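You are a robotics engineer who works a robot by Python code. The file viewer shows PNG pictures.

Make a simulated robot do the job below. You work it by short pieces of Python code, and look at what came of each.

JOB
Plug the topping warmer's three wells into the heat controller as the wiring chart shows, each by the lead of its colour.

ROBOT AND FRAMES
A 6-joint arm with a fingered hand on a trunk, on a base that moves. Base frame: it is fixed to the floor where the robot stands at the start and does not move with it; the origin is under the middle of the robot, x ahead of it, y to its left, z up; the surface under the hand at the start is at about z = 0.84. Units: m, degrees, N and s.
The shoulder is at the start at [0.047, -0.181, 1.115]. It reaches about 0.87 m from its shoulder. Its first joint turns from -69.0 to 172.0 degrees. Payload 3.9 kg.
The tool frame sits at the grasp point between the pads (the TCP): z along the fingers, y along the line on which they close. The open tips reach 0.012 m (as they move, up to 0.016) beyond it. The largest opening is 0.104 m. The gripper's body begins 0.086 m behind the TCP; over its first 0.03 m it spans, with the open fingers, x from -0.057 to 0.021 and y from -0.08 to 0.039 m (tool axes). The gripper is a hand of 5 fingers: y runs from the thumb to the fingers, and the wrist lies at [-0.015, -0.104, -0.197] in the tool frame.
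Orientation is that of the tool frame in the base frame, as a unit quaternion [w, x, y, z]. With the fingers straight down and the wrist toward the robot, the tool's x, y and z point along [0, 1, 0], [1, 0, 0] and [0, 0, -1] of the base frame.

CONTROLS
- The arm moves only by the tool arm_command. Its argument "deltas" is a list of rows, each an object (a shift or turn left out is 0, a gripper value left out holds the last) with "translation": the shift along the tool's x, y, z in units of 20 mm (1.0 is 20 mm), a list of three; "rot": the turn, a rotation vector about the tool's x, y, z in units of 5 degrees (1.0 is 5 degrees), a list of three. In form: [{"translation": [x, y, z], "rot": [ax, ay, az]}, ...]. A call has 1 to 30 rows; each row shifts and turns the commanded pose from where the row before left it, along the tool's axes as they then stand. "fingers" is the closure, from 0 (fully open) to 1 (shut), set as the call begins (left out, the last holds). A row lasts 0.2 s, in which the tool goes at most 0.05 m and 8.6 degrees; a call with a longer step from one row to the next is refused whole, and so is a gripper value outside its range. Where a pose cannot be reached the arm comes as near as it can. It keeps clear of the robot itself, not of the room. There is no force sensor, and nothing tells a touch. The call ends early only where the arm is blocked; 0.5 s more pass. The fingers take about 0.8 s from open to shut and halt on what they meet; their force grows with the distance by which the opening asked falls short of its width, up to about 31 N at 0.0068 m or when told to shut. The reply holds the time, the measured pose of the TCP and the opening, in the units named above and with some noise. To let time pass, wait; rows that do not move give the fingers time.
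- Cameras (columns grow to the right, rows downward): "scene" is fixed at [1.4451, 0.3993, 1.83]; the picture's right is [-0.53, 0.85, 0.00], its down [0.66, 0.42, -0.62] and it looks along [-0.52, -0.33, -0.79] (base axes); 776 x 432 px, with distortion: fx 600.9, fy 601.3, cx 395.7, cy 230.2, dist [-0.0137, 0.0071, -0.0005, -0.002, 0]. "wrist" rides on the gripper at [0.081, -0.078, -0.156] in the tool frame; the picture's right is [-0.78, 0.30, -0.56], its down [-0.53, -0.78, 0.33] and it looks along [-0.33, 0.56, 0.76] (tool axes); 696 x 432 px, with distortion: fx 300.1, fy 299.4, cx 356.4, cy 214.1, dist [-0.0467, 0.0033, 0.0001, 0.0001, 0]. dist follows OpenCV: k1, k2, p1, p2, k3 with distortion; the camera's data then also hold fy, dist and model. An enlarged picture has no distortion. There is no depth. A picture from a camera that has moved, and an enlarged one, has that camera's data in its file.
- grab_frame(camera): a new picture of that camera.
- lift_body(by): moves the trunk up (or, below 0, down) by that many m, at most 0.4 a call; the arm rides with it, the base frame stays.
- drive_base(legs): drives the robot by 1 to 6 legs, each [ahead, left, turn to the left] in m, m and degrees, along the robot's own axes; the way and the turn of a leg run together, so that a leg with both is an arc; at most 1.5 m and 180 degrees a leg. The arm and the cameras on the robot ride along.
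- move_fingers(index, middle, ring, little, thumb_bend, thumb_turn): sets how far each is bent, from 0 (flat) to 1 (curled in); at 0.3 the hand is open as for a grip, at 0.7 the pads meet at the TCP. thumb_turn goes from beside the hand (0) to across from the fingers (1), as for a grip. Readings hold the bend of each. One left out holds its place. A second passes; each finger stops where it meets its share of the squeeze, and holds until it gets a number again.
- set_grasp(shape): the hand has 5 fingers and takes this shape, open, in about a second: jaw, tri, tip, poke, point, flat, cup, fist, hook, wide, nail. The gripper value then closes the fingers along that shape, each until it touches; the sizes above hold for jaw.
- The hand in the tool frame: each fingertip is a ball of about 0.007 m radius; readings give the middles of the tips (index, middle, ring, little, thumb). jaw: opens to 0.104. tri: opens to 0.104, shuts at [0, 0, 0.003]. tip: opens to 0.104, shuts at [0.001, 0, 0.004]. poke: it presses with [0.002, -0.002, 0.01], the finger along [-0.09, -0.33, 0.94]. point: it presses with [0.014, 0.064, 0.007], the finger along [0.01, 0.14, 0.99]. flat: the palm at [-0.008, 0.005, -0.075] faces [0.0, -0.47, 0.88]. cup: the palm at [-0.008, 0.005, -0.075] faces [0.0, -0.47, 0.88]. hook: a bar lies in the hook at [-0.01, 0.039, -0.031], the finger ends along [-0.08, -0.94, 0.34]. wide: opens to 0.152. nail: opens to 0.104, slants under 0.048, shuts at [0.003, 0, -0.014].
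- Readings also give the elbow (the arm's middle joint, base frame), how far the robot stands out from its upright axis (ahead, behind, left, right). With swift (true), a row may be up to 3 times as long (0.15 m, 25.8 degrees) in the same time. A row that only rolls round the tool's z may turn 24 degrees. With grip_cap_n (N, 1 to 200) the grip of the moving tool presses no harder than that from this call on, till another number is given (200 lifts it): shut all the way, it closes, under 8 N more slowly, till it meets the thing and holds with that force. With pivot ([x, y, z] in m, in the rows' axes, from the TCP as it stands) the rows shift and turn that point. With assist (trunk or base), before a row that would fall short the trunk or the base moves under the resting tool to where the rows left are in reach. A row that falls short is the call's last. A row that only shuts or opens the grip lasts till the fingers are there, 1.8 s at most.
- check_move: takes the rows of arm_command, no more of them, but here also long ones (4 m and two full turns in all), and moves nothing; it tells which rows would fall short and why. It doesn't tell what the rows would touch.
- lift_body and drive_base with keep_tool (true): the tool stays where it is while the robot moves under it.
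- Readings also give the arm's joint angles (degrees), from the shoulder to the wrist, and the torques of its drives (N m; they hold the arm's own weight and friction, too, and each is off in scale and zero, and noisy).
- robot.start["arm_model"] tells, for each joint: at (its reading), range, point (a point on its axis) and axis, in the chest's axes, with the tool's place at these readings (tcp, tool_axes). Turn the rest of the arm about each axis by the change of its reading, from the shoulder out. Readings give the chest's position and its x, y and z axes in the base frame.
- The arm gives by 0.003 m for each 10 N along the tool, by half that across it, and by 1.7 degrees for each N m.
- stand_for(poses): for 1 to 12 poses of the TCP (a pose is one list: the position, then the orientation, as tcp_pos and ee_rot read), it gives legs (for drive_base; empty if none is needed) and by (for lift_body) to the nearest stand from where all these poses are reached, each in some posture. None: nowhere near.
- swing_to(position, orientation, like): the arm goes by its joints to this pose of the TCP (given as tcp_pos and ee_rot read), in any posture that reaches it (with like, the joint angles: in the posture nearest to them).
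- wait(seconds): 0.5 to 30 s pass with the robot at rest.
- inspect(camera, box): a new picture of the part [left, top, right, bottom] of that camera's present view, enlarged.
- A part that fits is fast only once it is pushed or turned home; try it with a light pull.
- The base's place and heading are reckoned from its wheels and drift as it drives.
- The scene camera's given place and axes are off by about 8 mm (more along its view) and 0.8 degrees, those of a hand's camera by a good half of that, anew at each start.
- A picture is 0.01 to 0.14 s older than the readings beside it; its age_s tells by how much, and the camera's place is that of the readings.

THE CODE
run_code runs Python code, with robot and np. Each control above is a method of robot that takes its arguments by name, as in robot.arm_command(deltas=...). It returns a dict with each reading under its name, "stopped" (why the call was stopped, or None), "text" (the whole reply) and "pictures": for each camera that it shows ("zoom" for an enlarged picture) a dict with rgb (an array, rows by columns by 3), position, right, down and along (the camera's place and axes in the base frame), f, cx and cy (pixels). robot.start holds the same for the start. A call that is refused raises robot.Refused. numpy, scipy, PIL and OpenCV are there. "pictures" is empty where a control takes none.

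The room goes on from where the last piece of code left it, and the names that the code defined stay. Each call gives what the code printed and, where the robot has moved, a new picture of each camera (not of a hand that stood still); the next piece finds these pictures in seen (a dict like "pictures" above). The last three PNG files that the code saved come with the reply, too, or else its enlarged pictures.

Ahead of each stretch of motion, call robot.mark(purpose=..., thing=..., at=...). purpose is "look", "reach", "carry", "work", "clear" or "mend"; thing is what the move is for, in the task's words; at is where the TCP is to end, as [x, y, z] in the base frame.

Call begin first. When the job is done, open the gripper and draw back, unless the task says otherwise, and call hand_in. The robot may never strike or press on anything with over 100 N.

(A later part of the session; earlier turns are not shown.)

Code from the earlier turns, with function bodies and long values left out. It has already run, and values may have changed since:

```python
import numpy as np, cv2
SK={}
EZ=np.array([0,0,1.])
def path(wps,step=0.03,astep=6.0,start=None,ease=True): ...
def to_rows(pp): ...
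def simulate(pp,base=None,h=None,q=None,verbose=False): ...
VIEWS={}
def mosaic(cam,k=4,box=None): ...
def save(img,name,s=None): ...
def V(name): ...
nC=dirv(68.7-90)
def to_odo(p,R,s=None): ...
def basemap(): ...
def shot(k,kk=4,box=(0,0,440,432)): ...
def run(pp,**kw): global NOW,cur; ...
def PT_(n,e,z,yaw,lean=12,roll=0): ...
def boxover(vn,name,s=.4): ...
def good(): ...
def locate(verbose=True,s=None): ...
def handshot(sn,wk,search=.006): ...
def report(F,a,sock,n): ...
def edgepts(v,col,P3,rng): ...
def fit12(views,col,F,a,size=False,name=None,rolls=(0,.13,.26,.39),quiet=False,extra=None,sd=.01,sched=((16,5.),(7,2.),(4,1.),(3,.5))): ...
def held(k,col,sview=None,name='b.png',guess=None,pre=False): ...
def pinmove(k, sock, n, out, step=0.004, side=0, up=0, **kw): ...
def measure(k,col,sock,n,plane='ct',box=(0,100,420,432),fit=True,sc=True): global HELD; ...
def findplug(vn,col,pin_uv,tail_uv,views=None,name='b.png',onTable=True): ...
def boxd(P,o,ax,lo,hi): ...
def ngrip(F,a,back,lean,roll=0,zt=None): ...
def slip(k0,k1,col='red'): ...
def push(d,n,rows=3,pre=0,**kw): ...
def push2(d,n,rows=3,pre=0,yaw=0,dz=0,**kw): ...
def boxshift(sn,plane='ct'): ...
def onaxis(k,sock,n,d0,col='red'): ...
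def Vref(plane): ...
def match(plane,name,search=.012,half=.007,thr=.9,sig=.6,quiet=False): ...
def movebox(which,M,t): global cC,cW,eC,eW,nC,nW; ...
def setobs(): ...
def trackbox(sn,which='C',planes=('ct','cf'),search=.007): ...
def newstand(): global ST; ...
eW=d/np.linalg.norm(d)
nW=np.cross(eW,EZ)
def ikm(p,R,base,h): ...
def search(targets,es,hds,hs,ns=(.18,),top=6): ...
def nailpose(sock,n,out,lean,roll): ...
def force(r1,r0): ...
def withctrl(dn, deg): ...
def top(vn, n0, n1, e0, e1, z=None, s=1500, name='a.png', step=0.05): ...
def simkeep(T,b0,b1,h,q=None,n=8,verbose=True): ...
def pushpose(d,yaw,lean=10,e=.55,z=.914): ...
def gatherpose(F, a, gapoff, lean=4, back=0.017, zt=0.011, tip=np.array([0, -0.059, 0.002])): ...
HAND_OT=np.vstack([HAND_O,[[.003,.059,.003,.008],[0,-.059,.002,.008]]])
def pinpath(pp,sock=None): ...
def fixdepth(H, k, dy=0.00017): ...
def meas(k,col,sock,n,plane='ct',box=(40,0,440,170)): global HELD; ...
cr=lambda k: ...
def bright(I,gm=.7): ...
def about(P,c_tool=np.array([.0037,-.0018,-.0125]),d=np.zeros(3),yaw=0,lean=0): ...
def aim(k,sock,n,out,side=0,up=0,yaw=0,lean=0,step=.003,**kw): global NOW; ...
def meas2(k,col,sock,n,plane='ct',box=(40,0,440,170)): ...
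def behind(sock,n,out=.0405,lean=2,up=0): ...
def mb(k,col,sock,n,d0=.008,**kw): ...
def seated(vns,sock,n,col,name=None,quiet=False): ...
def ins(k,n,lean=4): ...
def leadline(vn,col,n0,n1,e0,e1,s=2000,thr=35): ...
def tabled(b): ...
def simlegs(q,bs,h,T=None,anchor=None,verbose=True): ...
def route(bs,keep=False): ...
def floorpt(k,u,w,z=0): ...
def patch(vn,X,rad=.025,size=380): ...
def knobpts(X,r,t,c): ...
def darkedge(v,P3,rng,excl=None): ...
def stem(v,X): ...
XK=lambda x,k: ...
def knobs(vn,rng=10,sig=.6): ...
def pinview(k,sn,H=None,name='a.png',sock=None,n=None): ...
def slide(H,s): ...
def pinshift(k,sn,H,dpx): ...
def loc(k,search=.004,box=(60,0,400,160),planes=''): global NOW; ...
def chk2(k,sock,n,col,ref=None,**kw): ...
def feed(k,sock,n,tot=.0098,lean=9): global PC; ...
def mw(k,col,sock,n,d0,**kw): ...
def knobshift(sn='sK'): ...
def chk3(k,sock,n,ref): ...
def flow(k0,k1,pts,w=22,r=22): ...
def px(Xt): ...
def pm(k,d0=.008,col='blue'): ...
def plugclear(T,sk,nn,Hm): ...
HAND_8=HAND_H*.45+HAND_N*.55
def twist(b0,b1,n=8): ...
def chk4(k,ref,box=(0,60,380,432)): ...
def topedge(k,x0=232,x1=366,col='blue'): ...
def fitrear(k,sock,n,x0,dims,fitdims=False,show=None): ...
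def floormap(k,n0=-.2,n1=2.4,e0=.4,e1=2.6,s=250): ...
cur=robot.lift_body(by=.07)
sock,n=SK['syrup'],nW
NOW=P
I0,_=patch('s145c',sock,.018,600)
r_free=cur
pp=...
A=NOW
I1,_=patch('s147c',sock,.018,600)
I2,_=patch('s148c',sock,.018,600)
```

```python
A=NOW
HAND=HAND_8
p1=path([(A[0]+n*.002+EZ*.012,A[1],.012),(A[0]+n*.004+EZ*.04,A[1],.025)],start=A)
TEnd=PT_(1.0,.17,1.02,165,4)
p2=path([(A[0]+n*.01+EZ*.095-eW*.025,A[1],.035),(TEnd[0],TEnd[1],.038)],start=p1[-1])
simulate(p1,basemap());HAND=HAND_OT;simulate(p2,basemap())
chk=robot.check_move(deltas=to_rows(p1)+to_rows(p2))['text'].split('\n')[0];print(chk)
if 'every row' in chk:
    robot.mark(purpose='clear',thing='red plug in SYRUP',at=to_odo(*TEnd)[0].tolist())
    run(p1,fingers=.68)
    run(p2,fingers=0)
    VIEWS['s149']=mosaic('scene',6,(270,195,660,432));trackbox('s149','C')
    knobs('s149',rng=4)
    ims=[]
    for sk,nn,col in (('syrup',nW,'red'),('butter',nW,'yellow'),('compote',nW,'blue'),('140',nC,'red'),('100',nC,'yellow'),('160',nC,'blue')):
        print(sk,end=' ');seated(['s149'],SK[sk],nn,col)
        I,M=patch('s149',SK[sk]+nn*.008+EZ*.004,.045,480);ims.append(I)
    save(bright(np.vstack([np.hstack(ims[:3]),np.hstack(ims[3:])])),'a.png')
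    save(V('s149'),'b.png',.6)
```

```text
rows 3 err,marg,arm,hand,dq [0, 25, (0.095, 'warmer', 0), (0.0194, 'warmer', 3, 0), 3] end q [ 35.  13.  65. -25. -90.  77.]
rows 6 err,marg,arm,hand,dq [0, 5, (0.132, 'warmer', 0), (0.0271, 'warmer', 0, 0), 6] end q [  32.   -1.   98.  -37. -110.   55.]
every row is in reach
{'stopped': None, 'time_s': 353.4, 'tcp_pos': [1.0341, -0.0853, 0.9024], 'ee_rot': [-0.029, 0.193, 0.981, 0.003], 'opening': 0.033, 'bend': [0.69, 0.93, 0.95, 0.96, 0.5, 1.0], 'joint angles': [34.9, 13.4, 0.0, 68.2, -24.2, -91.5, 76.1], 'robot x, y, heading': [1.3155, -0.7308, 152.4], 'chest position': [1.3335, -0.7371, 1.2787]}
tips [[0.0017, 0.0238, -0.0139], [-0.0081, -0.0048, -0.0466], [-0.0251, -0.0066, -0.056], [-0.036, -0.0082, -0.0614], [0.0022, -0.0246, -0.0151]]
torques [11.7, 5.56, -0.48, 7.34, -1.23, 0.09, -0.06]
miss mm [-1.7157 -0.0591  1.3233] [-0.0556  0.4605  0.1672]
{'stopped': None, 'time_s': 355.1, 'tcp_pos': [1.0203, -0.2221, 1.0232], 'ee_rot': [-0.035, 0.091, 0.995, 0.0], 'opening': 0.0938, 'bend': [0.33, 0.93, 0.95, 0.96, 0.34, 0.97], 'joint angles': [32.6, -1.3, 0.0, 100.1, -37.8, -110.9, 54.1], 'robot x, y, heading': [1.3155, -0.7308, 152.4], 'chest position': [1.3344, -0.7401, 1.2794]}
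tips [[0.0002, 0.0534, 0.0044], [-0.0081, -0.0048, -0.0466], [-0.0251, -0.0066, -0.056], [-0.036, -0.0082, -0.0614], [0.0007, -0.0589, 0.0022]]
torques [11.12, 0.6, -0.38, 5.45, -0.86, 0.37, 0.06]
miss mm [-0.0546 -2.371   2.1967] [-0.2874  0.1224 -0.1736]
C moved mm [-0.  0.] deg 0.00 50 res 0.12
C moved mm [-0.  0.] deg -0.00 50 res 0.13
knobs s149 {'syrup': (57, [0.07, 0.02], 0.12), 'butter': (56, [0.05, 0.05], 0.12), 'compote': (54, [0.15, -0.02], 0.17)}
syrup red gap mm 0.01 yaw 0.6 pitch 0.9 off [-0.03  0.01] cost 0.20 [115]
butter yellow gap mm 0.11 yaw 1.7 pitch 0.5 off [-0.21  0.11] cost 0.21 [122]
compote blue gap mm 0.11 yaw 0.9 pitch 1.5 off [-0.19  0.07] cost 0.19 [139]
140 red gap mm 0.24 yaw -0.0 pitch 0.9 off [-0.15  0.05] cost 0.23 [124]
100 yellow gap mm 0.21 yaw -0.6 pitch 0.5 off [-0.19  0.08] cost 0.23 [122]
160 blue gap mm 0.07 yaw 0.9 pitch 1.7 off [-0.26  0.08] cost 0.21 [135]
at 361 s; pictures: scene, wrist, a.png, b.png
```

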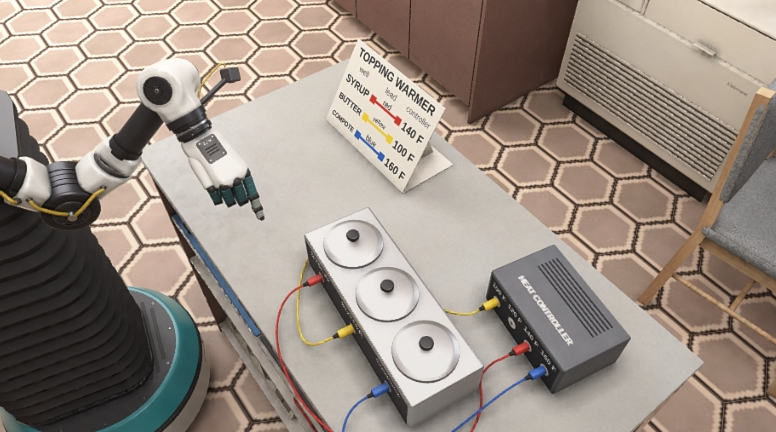

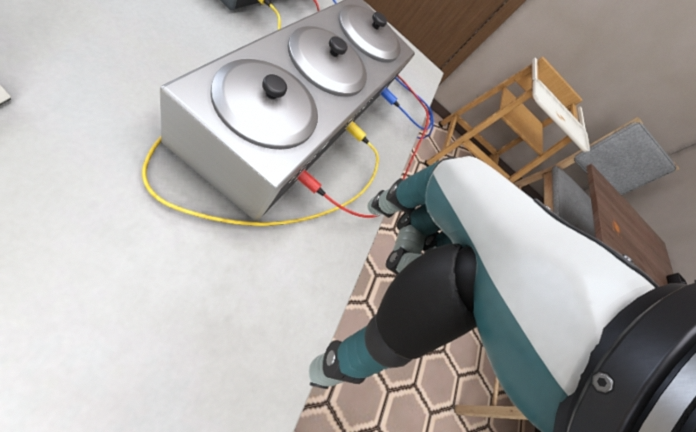

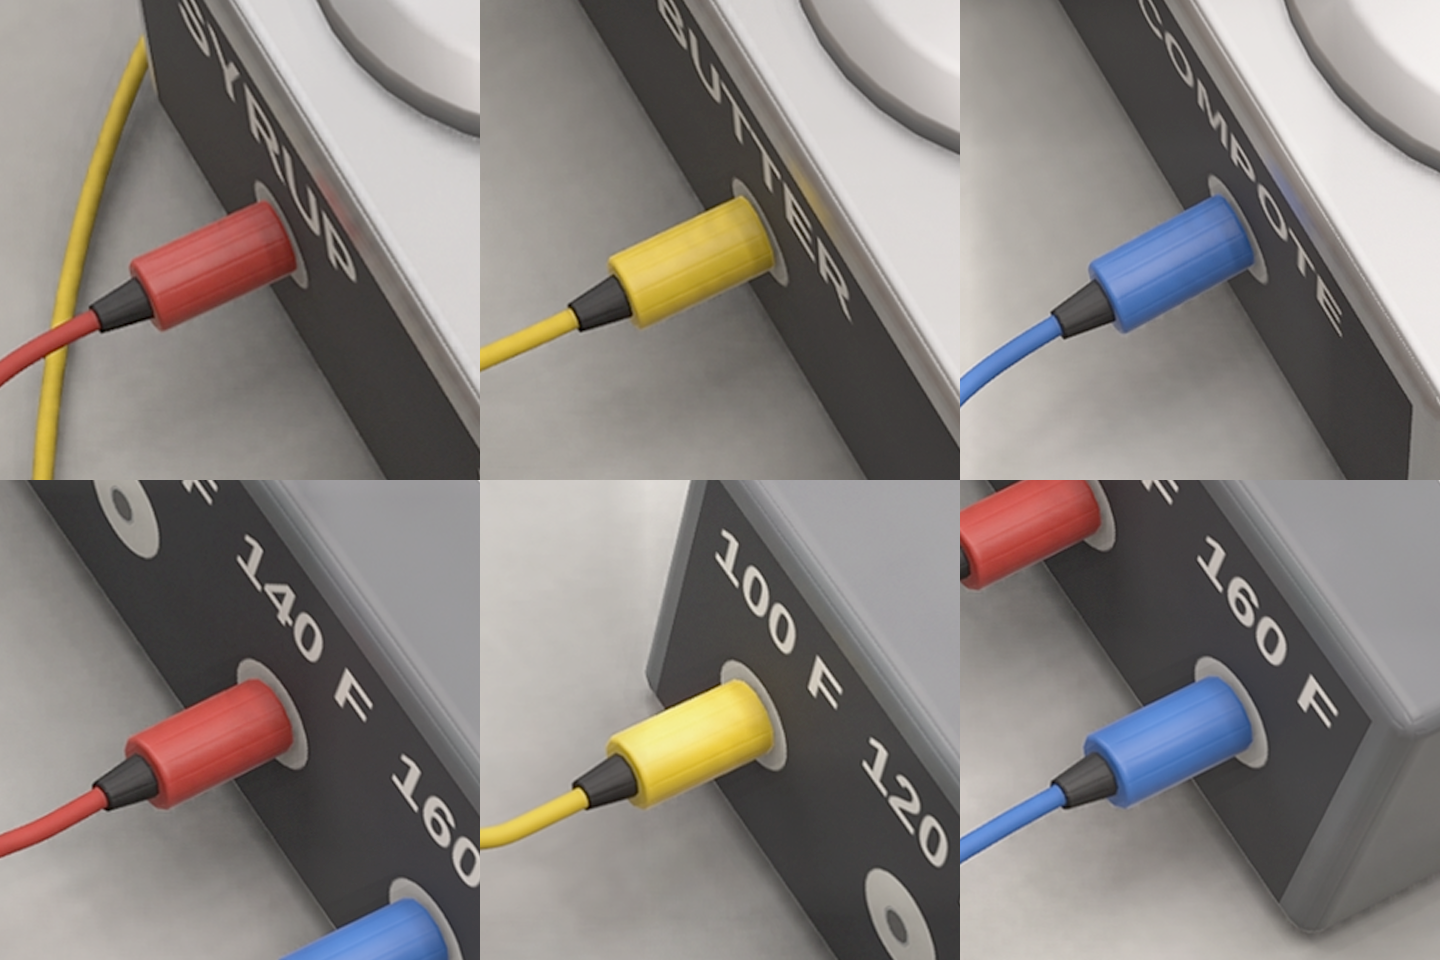

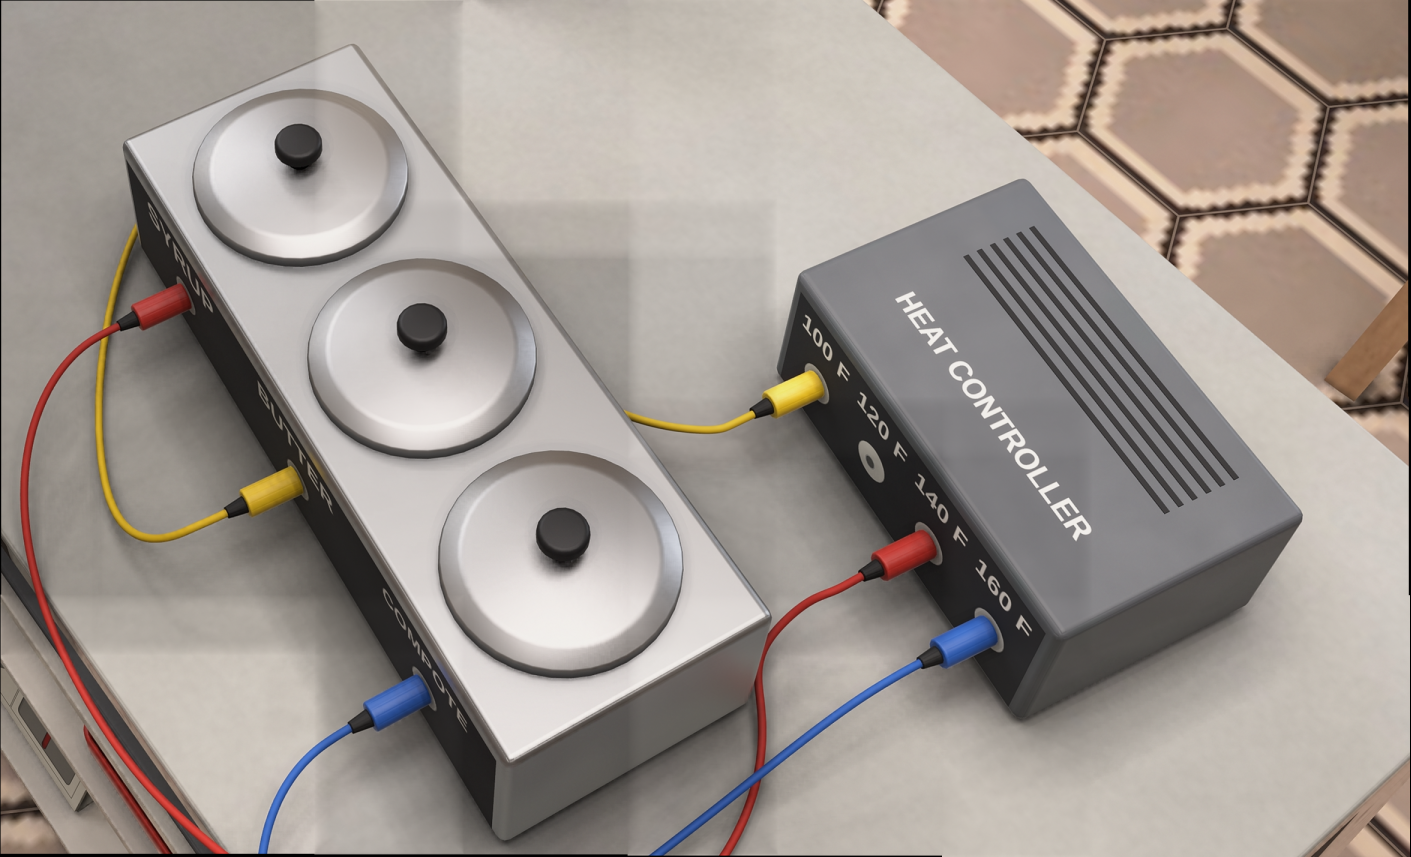

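Request:
hand_in()

```text
Handed in.
```

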